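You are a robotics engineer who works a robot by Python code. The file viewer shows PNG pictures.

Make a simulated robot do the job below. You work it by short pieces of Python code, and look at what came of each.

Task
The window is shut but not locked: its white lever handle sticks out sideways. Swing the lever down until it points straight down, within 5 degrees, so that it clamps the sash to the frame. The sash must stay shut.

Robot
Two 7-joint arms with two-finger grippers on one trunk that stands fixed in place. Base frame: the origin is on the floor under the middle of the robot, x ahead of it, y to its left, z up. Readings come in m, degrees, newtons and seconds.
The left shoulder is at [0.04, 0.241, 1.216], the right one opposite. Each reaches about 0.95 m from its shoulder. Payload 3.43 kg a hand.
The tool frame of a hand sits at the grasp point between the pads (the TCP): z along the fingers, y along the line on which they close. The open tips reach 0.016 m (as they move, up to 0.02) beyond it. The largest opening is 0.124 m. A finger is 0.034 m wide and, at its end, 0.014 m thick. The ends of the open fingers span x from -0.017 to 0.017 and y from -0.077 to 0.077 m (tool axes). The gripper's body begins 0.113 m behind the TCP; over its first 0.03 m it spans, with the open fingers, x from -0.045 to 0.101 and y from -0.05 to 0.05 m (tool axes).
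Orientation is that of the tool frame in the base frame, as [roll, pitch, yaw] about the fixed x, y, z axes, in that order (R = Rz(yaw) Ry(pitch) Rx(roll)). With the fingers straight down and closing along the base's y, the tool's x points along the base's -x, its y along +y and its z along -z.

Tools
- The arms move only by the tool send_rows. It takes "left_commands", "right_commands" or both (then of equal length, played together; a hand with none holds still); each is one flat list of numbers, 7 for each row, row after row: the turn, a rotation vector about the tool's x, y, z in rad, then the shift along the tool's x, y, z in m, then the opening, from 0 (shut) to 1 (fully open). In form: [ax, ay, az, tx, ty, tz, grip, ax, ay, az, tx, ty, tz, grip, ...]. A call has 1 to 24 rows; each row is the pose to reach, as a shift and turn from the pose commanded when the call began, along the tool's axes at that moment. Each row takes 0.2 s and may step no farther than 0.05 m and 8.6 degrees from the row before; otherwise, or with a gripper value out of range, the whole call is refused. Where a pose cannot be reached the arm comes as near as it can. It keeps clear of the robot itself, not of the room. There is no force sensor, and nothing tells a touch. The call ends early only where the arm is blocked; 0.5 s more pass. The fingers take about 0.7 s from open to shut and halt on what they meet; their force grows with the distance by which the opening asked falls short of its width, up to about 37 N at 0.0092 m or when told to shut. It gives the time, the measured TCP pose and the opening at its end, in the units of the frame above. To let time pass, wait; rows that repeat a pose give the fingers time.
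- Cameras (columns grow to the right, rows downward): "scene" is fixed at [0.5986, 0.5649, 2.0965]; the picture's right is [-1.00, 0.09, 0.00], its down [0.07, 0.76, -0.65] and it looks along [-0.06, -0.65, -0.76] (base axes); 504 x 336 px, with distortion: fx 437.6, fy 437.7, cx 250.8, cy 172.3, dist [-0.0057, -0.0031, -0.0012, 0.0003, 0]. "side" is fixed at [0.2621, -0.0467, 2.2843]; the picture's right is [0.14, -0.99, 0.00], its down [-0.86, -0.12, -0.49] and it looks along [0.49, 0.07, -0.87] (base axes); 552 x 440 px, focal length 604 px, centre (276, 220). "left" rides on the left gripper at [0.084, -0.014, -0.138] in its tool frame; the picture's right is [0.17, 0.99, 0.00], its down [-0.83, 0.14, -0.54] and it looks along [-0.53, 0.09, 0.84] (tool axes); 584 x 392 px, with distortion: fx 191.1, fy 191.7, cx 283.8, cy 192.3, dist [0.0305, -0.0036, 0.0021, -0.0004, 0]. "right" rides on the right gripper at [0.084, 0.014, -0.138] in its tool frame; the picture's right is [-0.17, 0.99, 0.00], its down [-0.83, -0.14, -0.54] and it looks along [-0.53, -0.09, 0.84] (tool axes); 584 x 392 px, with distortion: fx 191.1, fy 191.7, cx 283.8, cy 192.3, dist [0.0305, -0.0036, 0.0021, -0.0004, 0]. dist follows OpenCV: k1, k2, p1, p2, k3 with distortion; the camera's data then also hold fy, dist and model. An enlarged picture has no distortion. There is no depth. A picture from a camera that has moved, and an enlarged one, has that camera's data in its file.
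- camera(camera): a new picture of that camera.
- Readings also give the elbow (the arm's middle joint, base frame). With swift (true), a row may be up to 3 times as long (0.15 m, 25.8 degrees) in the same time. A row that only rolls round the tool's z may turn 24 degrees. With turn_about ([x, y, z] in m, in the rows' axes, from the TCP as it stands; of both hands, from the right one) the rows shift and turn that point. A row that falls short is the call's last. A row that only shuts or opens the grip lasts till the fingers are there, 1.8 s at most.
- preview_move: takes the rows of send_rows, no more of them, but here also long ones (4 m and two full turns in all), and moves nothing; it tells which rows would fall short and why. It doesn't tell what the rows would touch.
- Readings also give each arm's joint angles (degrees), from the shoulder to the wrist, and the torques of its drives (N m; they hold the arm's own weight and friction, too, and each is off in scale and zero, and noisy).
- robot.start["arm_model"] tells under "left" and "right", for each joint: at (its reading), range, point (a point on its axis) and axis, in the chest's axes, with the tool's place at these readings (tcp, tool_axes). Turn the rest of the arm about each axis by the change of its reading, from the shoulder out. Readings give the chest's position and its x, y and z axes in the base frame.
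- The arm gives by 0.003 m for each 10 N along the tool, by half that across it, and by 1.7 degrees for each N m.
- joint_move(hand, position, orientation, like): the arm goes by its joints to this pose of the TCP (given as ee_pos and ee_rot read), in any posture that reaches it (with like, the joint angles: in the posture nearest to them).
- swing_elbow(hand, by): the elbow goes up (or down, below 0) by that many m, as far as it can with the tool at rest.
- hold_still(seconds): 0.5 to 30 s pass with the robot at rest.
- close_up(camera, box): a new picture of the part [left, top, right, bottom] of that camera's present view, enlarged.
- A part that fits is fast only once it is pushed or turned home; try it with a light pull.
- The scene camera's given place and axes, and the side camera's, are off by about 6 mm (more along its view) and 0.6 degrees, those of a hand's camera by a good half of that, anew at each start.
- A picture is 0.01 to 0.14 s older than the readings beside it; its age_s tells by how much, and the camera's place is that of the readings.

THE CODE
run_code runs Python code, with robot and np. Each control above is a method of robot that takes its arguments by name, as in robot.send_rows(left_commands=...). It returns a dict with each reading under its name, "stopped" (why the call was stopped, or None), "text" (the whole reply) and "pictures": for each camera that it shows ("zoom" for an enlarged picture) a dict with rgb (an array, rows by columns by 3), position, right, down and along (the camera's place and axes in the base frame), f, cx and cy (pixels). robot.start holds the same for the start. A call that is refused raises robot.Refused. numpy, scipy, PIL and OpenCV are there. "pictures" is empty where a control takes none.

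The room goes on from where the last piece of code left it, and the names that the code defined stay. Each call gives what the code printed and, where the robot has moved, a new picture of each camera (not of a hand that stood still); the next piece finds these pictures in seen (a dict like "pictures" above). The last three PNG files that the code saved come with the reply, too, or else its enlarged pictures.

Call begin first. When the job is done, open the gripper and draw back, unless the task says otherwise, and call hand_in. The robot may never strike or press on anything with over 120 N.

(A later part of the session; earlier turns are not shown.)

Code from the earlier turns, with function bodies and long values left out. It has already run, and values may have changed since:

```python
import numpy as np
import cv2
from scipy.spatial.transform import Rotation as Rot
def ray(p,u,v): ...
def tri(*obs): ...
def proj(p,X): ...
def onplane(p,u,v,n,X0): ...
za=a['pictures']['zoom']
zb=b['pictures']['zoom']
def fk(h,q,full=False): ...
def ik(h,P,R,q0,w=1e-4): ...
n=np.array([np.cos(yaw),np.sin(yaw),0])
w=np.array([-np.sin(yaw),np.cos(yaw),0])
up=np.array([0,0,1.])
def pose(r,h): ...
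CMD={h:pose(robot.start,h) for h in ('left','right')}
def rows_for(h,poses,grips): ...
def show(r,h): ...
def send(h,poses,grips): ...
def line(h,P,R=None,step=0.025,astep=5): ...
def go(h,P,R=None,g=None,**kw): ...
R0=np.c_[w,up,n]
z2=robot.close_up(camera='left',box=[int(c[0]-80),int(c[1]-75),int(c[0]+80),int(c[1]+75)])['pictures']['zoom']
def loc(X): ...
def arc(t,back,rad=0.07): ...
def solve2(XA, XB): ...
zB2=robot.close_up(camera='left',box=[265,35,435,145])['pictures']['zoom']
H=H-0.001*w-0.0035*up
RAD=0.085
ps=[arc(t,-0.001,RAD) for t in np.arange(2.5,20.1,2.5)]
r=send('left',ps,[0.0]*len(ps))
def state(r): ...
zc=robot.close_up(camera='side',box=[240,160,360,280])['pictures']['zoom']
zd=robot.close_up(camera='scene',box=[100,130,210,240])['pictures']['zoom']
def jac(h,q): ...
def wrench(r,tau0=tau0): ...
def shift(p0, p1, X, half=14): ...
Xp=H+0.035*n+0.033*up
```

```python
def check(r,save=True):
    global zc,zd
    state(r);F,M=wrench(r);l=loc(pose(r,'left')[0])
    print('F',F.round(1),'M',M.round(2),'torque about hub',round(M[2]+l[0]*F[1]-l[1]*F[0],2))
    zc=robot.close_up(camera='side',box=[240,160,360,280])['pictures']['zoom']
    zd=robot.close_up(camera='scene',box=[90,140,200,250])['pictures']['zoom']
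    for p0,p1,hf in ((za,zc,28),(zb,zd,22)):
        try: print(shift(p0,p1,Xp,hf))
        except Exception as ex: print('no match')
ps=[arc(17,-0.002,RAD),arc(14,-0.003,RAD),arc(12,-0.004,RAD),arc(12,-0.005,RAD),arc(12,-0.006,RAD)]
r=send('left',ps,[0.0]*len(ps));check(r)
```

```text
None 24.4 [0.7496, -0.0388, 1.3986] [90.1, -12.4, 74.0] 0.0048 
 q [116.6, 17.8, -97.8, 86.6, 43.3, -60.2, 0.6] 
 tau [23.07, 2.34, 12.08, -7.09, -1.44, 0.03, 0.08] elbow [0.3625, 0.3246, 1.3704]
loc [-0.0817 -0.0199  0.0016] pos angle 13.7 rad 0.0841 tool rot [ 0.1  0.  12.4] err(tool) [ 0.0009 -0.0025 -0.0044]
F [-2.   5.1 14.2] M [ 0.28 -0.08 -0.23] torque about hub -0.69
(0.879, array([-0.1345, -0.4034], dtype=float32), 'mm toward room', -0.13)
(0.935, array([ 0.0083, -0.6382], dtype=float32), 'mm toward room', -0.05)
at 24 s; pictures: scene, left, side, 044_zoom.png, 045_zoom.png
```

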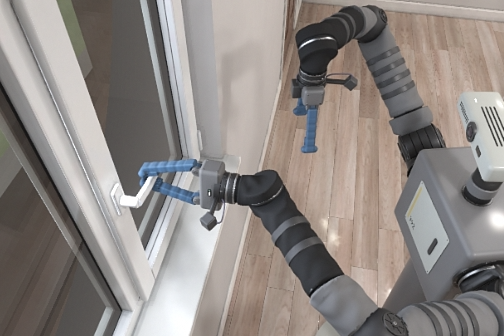

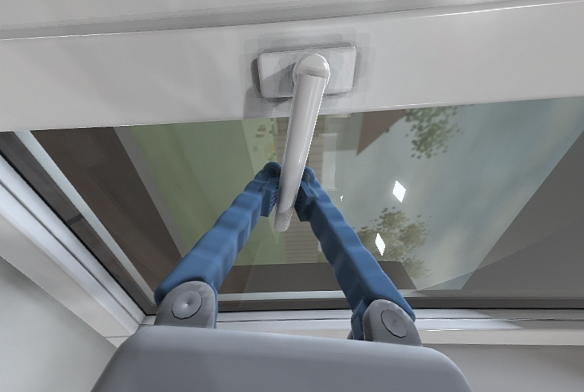

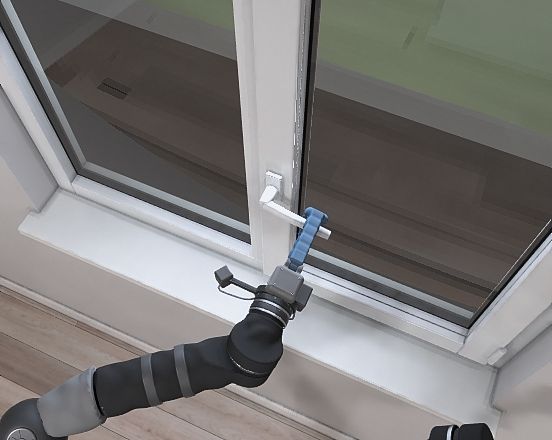

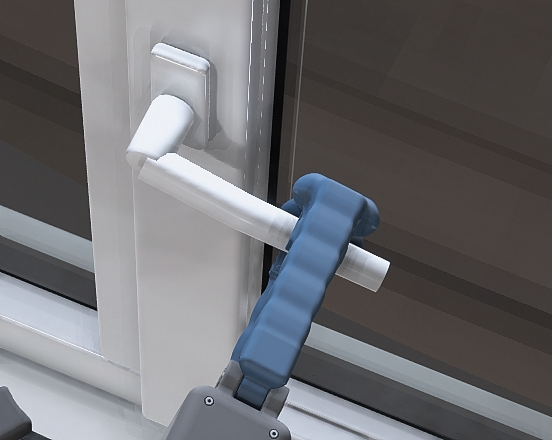

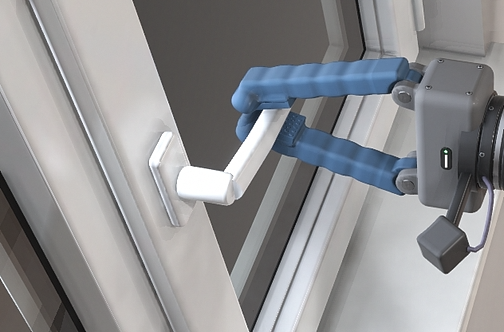

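```python
ps=[arc(t,-0.007,RAD) for t in np.arange(14,24.1,2)]
r=send('left',ps,[0.0]*len(ps));check(r)
```

```text
None 26.2 [0.75, -0.0369, 1.3947] [89.2, -21.1, 73.9] 0.0067 
 q [118.3, 17.9, -101.4, 87.1, 41.3, -58.4, -4.4] 
 tau [10.01, 3.36, -0.7, -4.35, 1.36, -1.07, -1.56] elbow [0.3586, 0.3228, 1.3789]
loc [-0.0798 -0.0238  0.0014] pos angle 16.6 rad 0.0833 tool rot [-0.8 -0.2 21.1] err(tool) [ 0.0024  0.0107 -0.0056]
F [  3.9 -15.5  11.6] M [0.23 0.3  1.44] torque about hub 2.77
(0.908, array([-0.4151, -0.504 ], dtype=float32), 'mm toward room', -0.11)
(0.931, array([-0.0257, -0.6196], dtype=float32), 'mm toward room', -0.06)
at 26 s; pictures: scene, left, side, 048_zoom.png, 049_zoom.png
```

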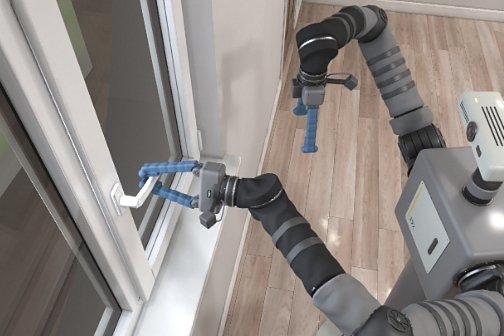

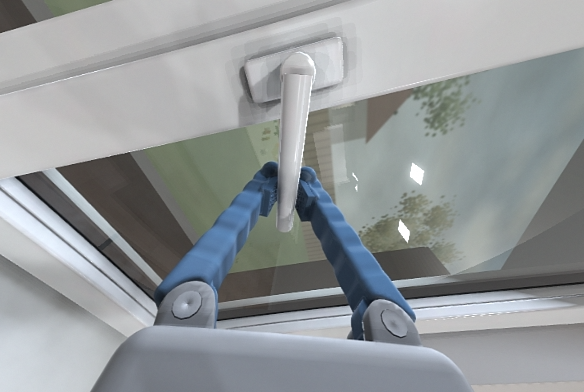

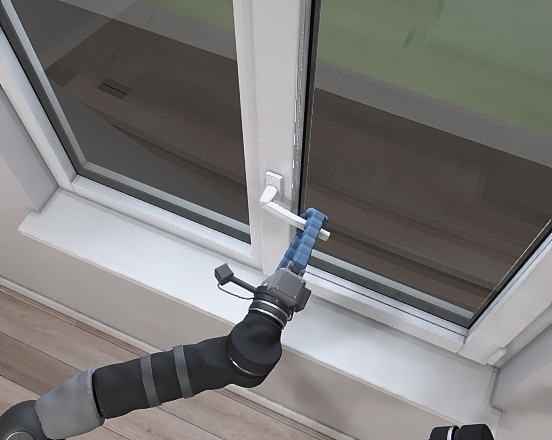

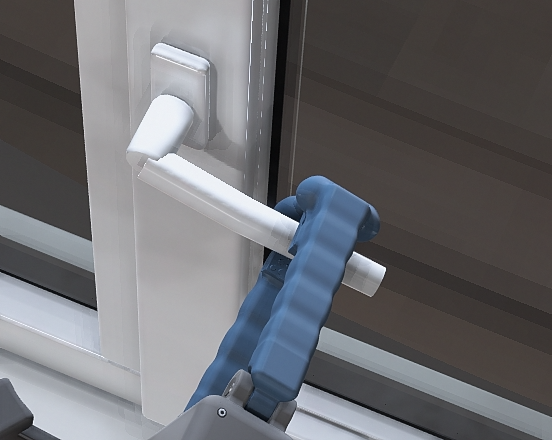

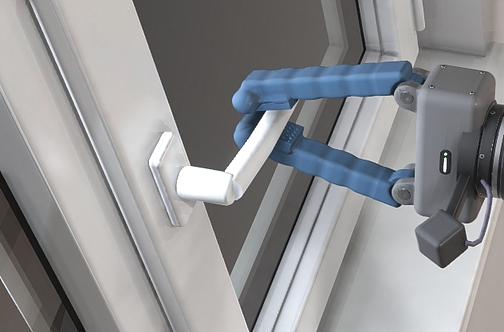

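```python
ps=[arc(t,-0.007,RAD) for t in np.arange(26,48.1,2)]
r=send('left',ps,[0.0]*len(ps));check(r)
```

```text
None 29.0 [0.7539, -0.0232, 1.3645] [89.7, -45.3, 73.8] 0.0071 
 q [120.9, 19.1, -109.7, 89.9, 37.1, -55.6, -20.4] 
 tau [12.76, 7.71, -0.52, -7.3, 0.96, -2.16, -1.61] elbow [0.3497, 0.3341, 1.3879]
loc [-0.0655 -0.054   0.0014] pos angle 39.5 rad 0.0849 tool rot [-0.4 -0.3 45.3] err(tool) [ 0.001   0.0126 -0.0056]
F [  9.4 -11.2  12.1] M [0.59 0.6  1.5 ] torque about hub 2.75
(0.958, array([-0.3501, -0.3729], dtype=float32), 'mm toward room', -0.07)
(0.928, array([-0.0346, -0.6421], dtype=float32), 'mm toward room', -0.07)
at 29 s; pictures: scene, left, side, 052_zoom.png, 053_zoom.png
```

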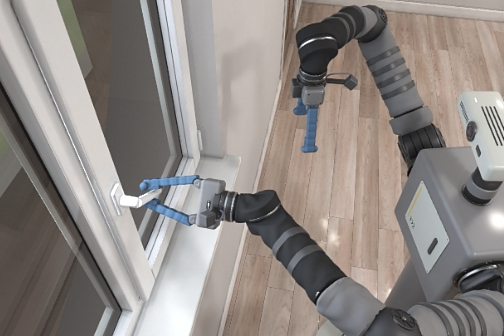

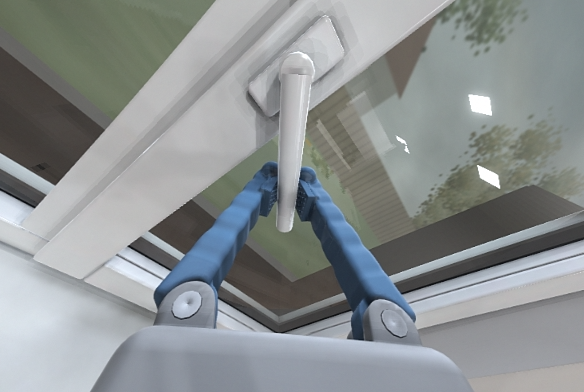

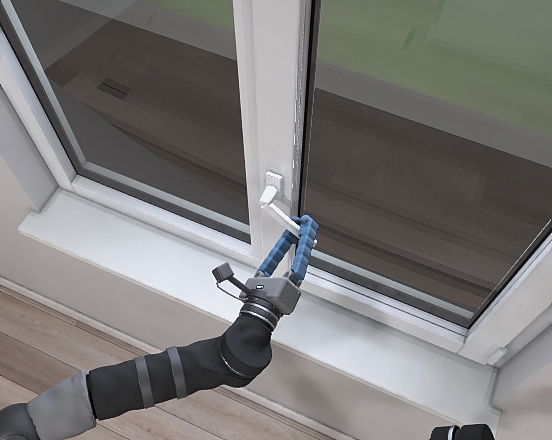

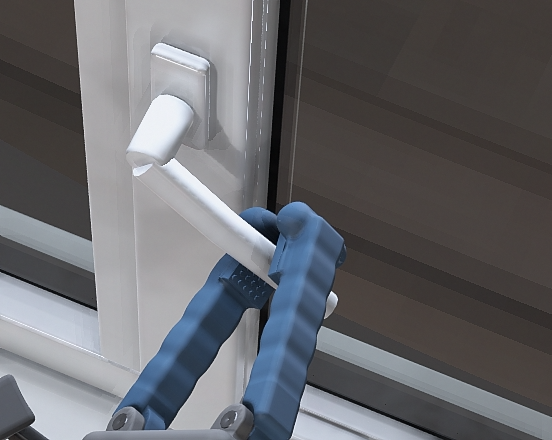

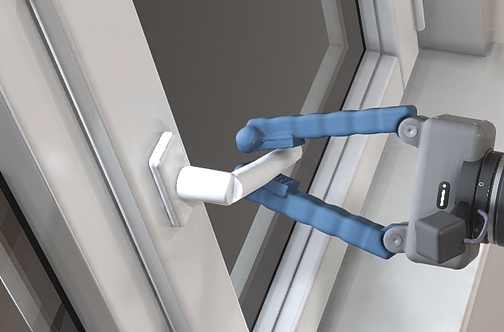

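```python
ps=[arc(t,-0.007,RAD) for t in np.arange(50,76.1,2)]
r=send('left',ps,[0.0]*len(ps));check(r)
```

```text
None 32.3 [0.7649, 0.0078, 1.3396] [90.3, -73.6, 73.0] 0.0071 
 q [126.0, 20.0, -121.2, 91.9, 30.9, -50.5, -37.6] 
 tau [17.29, 11.62, -0.46, -12.01, 0.38, -3.69, -1.53] elbow [0.3351, 0.3424, 1.4092]
loc [-0.0327 -0.0789  0.0034] pos angle 67.5 rad 0.0854 tool rot [-0.4 -0.7 73.6] err(tool) [ 0.0005  0.0127 -0.0036]
F [14.6 -4.6 17. ] M [0.46 1.28 1.44] torque about hub 2.74
(0.951, array([-0.6049, -0.4958], dtype=float32), 'mm toward room', -0.07)
(0.914, array([ 0.0398, -0.7286], dtype=float32), 'mm toward room', -0.04)
at 32 s; pictures: scene, left, side, 056_zoom.png, 057_zoom.png
```

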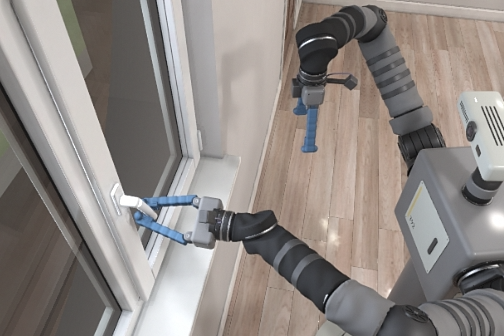

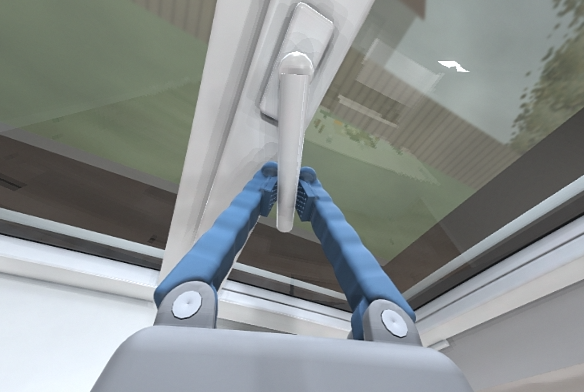

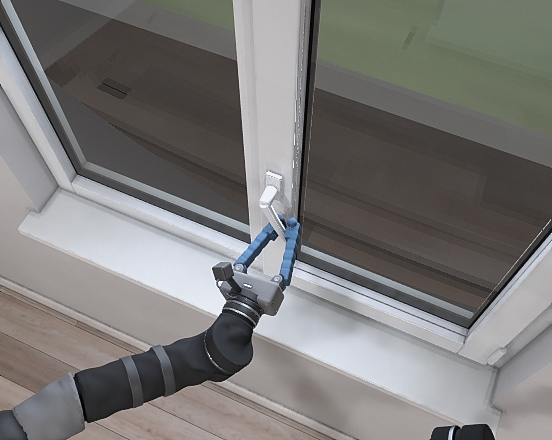

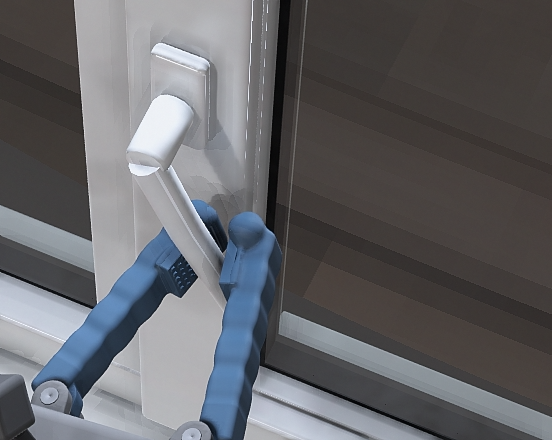

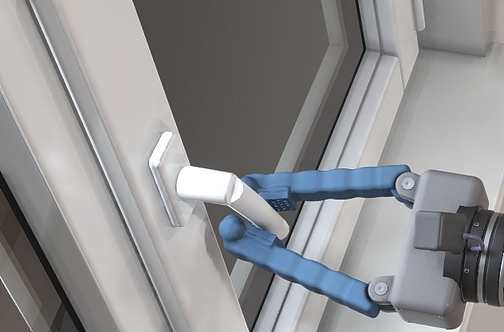

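```python
ps=[arc(t,-0.006,RAD) for t in np.arange(78,96.1,2)]
r=send('left',ps,[0.0]*len(ps));check(r)
zl=robot.close_up(camera='left',box=[200,5,380,245])['pictures']['zoom']
```

```text
None 34.7 [0.772, 0.0356, 1.3323] [-94.5, -86.6, -102.3] 0.0071 
 q [127.5, 22.0, -125.2, 92.4, 26.8, -47.0, -54.3] 
 tau [21.26, 13.35, 2.07, -14.6, -0.2, -4.56, -1.42] elbow [0.3275, 0.354, 1.4123]
loc [-0.004  -0.0862  0.0026] pos angle 87.3 rad 0.0863 tool rot [-0.4 -0.8 93.4] err(tool) [-0.0003  0.013  -0.0034]
F [16.6  1.4 16.8] M [0.5  1.3  1.31] torque about hub 2.73
(0.95, array([-0.4895, -0.49  ], dtype=float32), 'mm toward room', -0.09)
(0.913, array([ 0.0227, -0.7265], dtype=float32), 'mm toward room', -0.05)
at 35 s; pictures: scene, left, side, 060_zoom.png, 061_zoom.png, 062_zoom.png
```

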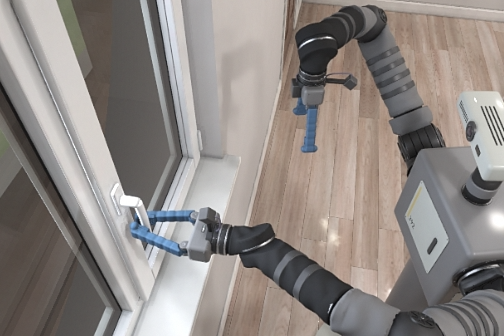

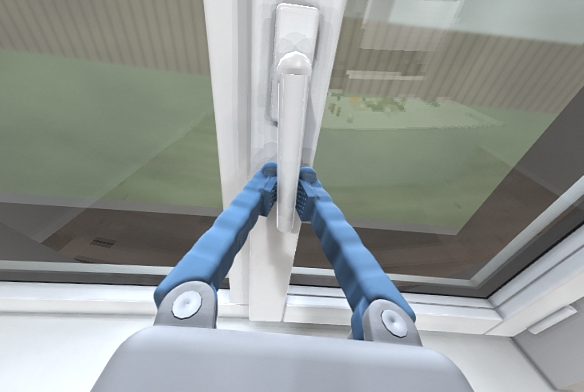

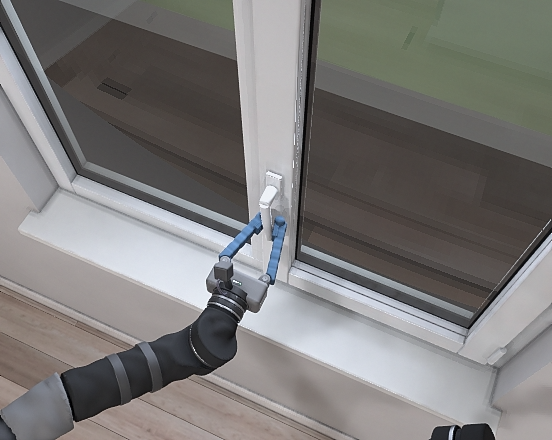

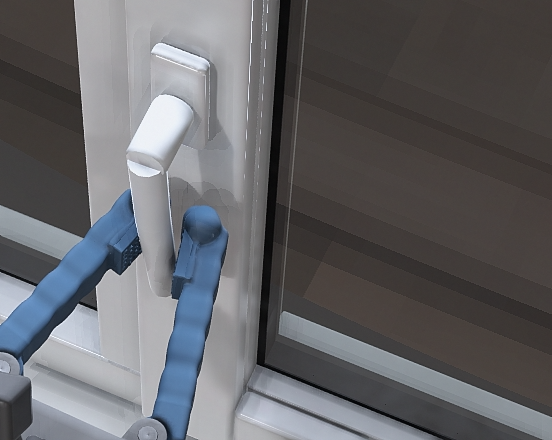

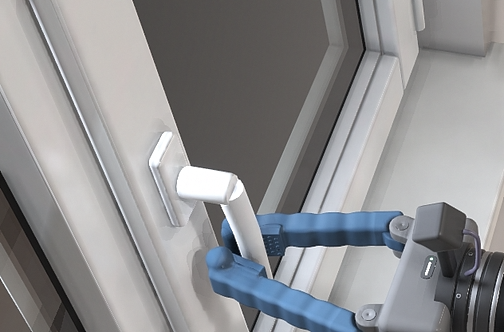

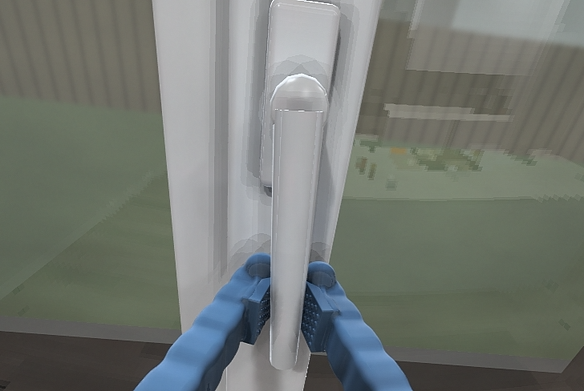

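```python
def ang(p,uv0,uv1,d0=-0.004,d1=-0.004):
    A=loc(onplane(p,*uv0,n,H+d0*n));B=loc(onplane(p,*uv1,n,H+d1*n));d=B-A
    return round(float(np.degrees(np.arctan2(-d[1],-d[0]))),1),A,B
print('hand',ang(zl,(298,112),(284,365)))
print('side',ang(zc,(145,172),(166,293)))
print('start, hand',ang(z2,(311,95),(269,345)),ang(zB2,(118,219),(530,285)))
print('stile edge',ang(zl,(383,0),(333,255),0.045,0.045))
```

```text
hand (85.8, array([-0.0007, -0.003 , -0.004 ]), array([-0.0096, -0.1241, -0.004 ]))
side (85.2, array([ 0.0005,  0.0009, -0.004 ]), array([-0.0088, -0.1105, -0.004 ]))
start, hand (-0.1, array([-0.0031,  0.0032, -0.004 ]), array([-0.1235,  0.0034, -0.004 ])) (-1.2, array([-0.0044, -0.0028, -0.004 ]), array([-0.127 , -0.0003, -0.004 ]))
stile edge (89.0, array([-0.0335,  0.0392,  0.045 ]), array([-0.0354, -0.0764,  0.045 ]))
at 35 s; pictures: none, as the robot has not moved
```

```python
ps=[arc(t,-0.006,RAD) for t in (97,98,99,99.7,99.7)]
r=send('left',ps,[0.0]*len(ps));state(r);print(wrench(r))
ps=[arc(t,b_,RAD) for t,b_ in ((97,-0.005),(94,-0.004),(92,-0.003),(90.5,-0.003))]
r=send('left',ps,[0.0]*len(ps));check(r)
zl=robot.close_up(camera='left',box=[200,5,380,245])['pictures']['zoom']
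```

```text
None 35.8 [0.7744, 0.04, 1.3325] [-93.3, -83.1, -103.5] 0.0075 
 q [127.7, 22.4, -125.5, 92.4, 26.5, -46.2, -58.0] 
 tau [21.81, 13.77, 2.47, -15.16, -0.48, -4.64, -1.54] elbow [0.3277, 0.357, 1.4127]
loc [ 0.0009 -0.086   0.0037] pos angle 90.6 rad 0.086 tool rot [-0.4 -0.9 96.9] err(tool) [ 0.0001  0.0136 -0.0023]
(array([17.6542,  2.5297, 17.501 ]), array([0.5698, 0.8548, 1.4271]))
None 37.4 [0.7746, 0.04, 1.3325] [-106.5, -89.5, -89.5] 0.004 
 q [126.0, 22.9, -122.8, 92.5, 28.1, -48.6, -54.0] 
 tau [25.17, 0.7, 12.1, -5.56, -1.13, -0.93, -0.38] elbow [0.3286, 0.3606, 1.4061]
loc [ 0.0009 -0.086   0.0039] pos angle 90.6 rad 0.086 tool rot [ 0.1 -0.1 90.5] err(tool) [-0.001  -0.0002  0.0009]
F [-4.4  5.1  5.5] M [0.95 1.5  0.26] torque about hub -0.11
(0.95, array([-1.7317,  1.0734], dtype=float32), 'mm toward room', 0.76)
(0.894, array([ 1.4649, -0.3044], dtype=float32), 'mm toward room', 0.75)
at 37 s; pictures: scene, left, side, 066_zoom.png, 067_zoom.png, 068_zoom.png
```

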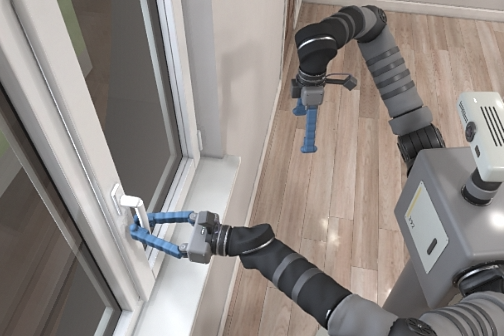

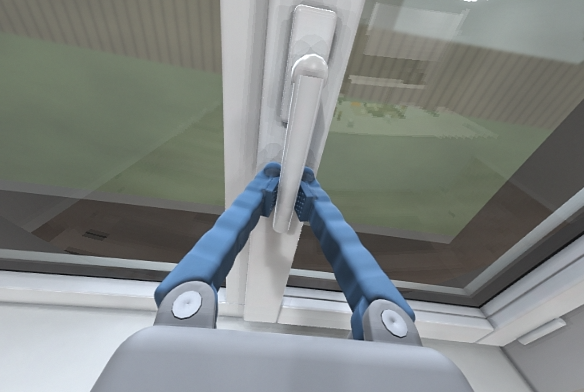

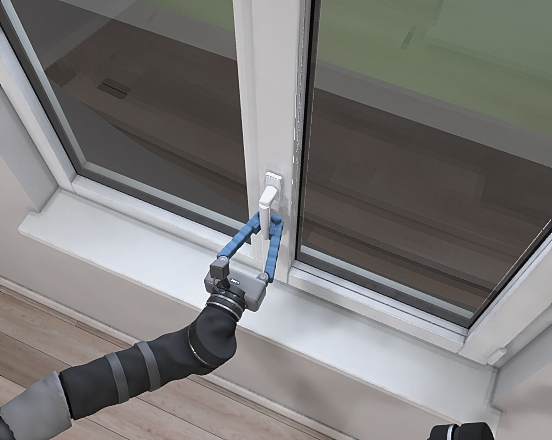

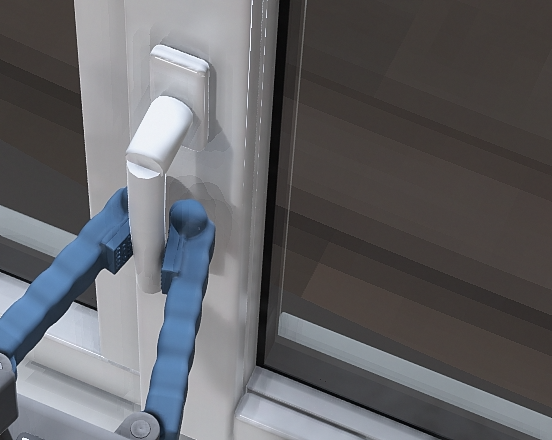

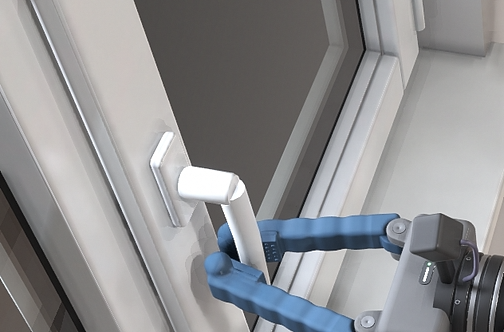

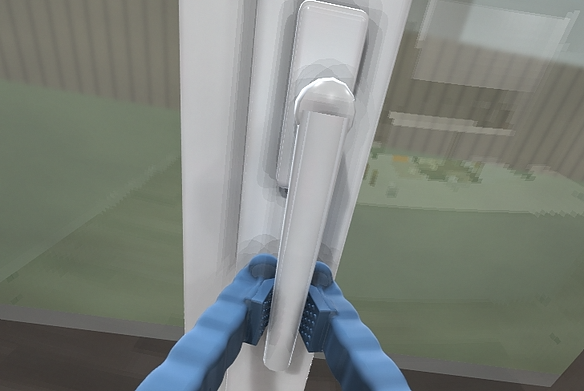

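```python
r=send('left',[arc(90.5,-0.005,RAD),arc(90.5,-0.007,RAD),arc(90.5,-0.007,RAD)],[0.0]*3);state(r)
r=send('left',[CMD['left']],[0.5])
r=go('left',*arc(90,0.07,0.07),step=0.012)
check(r)
zl=robot.close_up(camera='left',box=[220,40,360,220])['pictures']['zoom']
```

```text
None 38.0 [0.7747, 0.0407, 1.3326] [-109.7, -89.7, -86.3] 0.004 
 q [125.8, 22.8, -122.7, 92.1, 28.0, -48.3, -54.1] 
 tau [25.13, -0.6, 13.39, -7.42, -1.79, -0.95, -0.36] elbow [0.3315, 0.3584, 1.4067]
loc [ 0.0016 -0.0859  0.0038] pos angle 91.1 rad 0.0859 tool rot [ 0.1 -0.1 90.3] err(tool) [-0.0009 -0.0009 -0.0032]
None 39.9 [0.778, 0.0384, 1.3341] [-88.3, -89.2, -107.8] 0.0628 
 q [125.6, 22.5, -122.7, 91.4, 27.6, -47.9, -54.4] 
 tau [21.64, 1.17, 9.59, -5.1, -0.35, -0.68, -0.18] elbow [0.3363, 0.3554, 1.4031]
None 41.8 [0.7027, 0.0604, 1.3487] [-68.7, -89.7, -127.5] 0.0628 
 q [132.1, 30.4, -121.8, 108.0, 32.9, -56.9, -53.3] 
 tau [19.15, 0.28, 9.67, -4.95, -0.41, -0.74, -0.19] elbow [0.2968, 0.402, 1.4273]
loc [ 0.0007 -0.0698 -0.0709] pos angle 90.6 rad 0.0698 tool rot [-0.2 -0.1 90.3] err(tool) [ 0.0002 -0.0007 -0.0009]
F [-5.5 -3.7 10.1] M [-0.57  2.11  0.02] torque about hub -0.36
(0.845, array([-0.5143, -0.5534], dtype=float32), 'mm toward room', -0.11)
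(0.916, array([ 0.033 , -0.7182], dtype=float32), 'mm toward room', -0.04)
at 42 s; pictures: scene, left, side, 073_zoom.png, 074_zoom.png, 075_zoom.png
```

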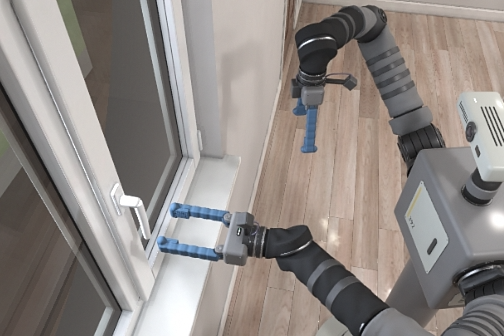

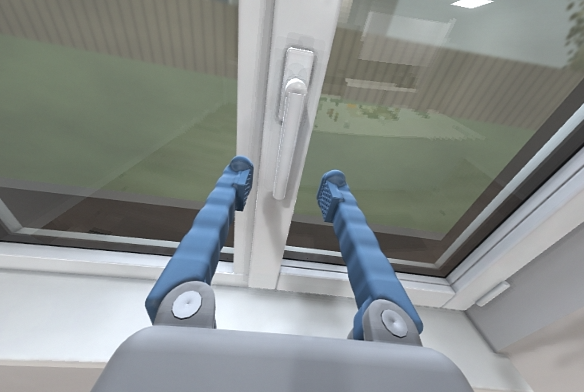

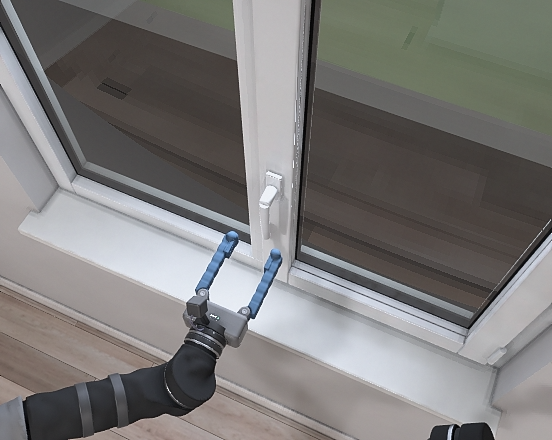

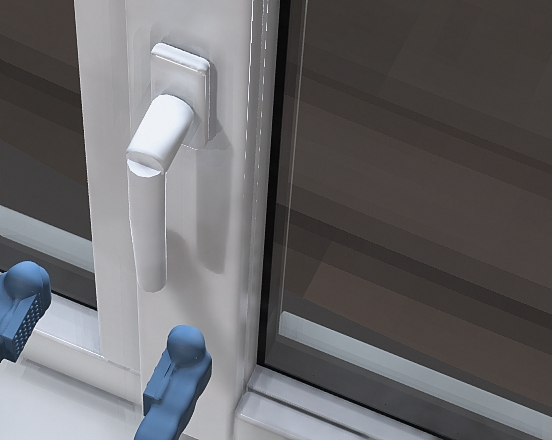

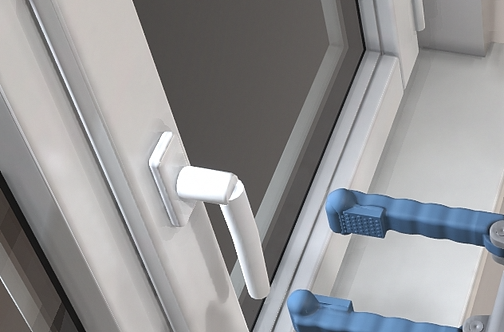

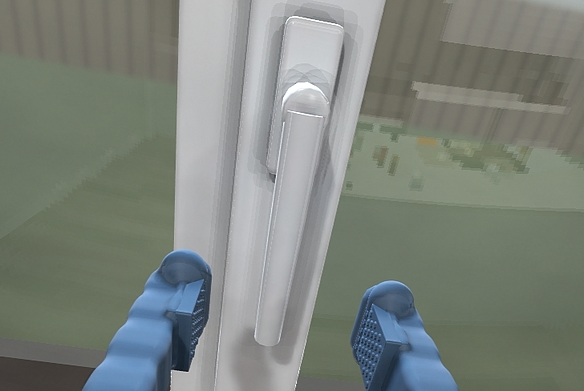

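```python
print('hand',ang(zl,(306,114),(267,342)))
print('side',ang(zc,(145,172),(152,288)))
print('stile edges',ang(zl,(385,0),(296,388),0.045,0.045)[0],ang(zl,(180,0),(174,245),0.06,0.06)[0])
r=go('left',*arc(90,0.18,0.07),g=1.0)
r=robot.hold_still(seconds=3)
zc=robot.close_up(camera='side',box=[240,160,360,280])['pictures']['zoom']
zd=robot.close_up(camera='scene',box=[90,140,200,250])['pictures']['zoom']
print(shift(za,zc,Xp,28),shift(zb,zd,Xp,22))
zl=robot.close_up(camera='left',box=[235,55,345,185])['pictures']['zoom']
```

```text
hand (89.6, array([-0.0031, -0.0029, -0.004 ]), array([-0.004 , -0.1232, -0.004 ]))
side (89.1, array([ 0.0005,  0.0009, -0.004 ]), array([-0.0012, -0.1111, -0.004 ]))
stile edges 89.5 89.6
None 43.2 [0.5974, 0.0902, 1.3479] [22.5, -89.7, 141.3] 0.1234 
 q [140.3, 40.3, -122.1, 129.1, 39.4, -68.7, -49.9] 
 tau [15.13, -1.78, 8.89, -5.04, -0.54, -0.77, -0.19] elbow [0.2442, 0.4532, 1.4345]
(0.948, array([-0.5034, -0.5153], dtype=float32), 'mm toward room', -0.1) (0.913, array([ 0.0157, -0.7318], dtype=float32), 'mm toward room', -0.05)
at 46 s; pictures: scene, left, side, 079_zoom.png, 080_zoom.png, 081_zoom.png
```

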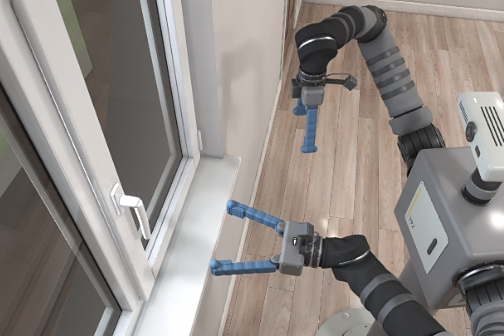

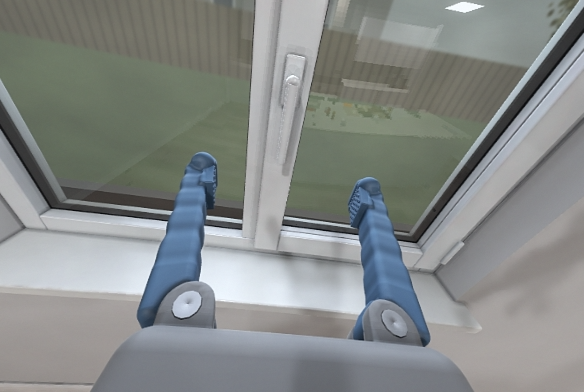

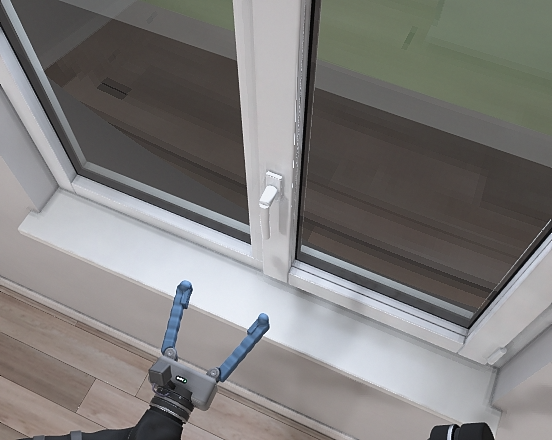

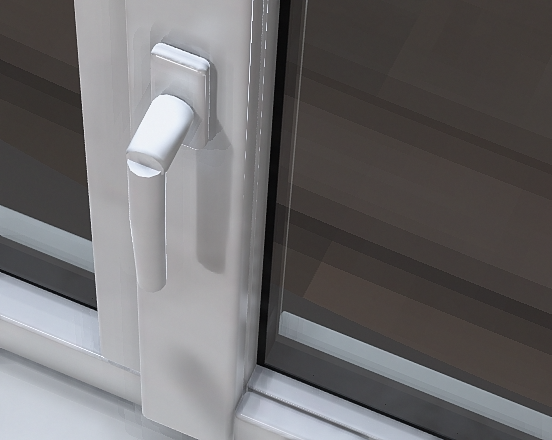

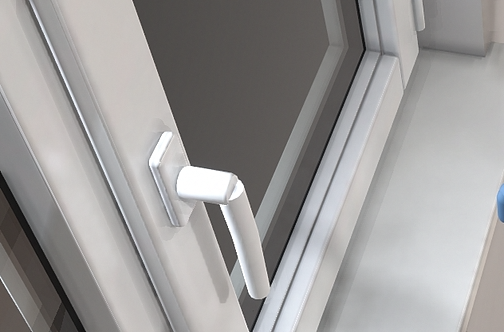

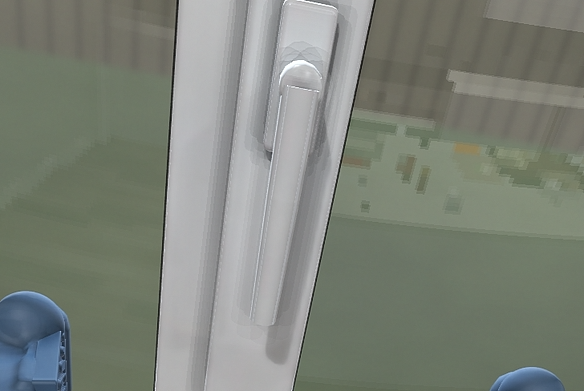

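Request:
hand_in()

```text
Handed in.
```

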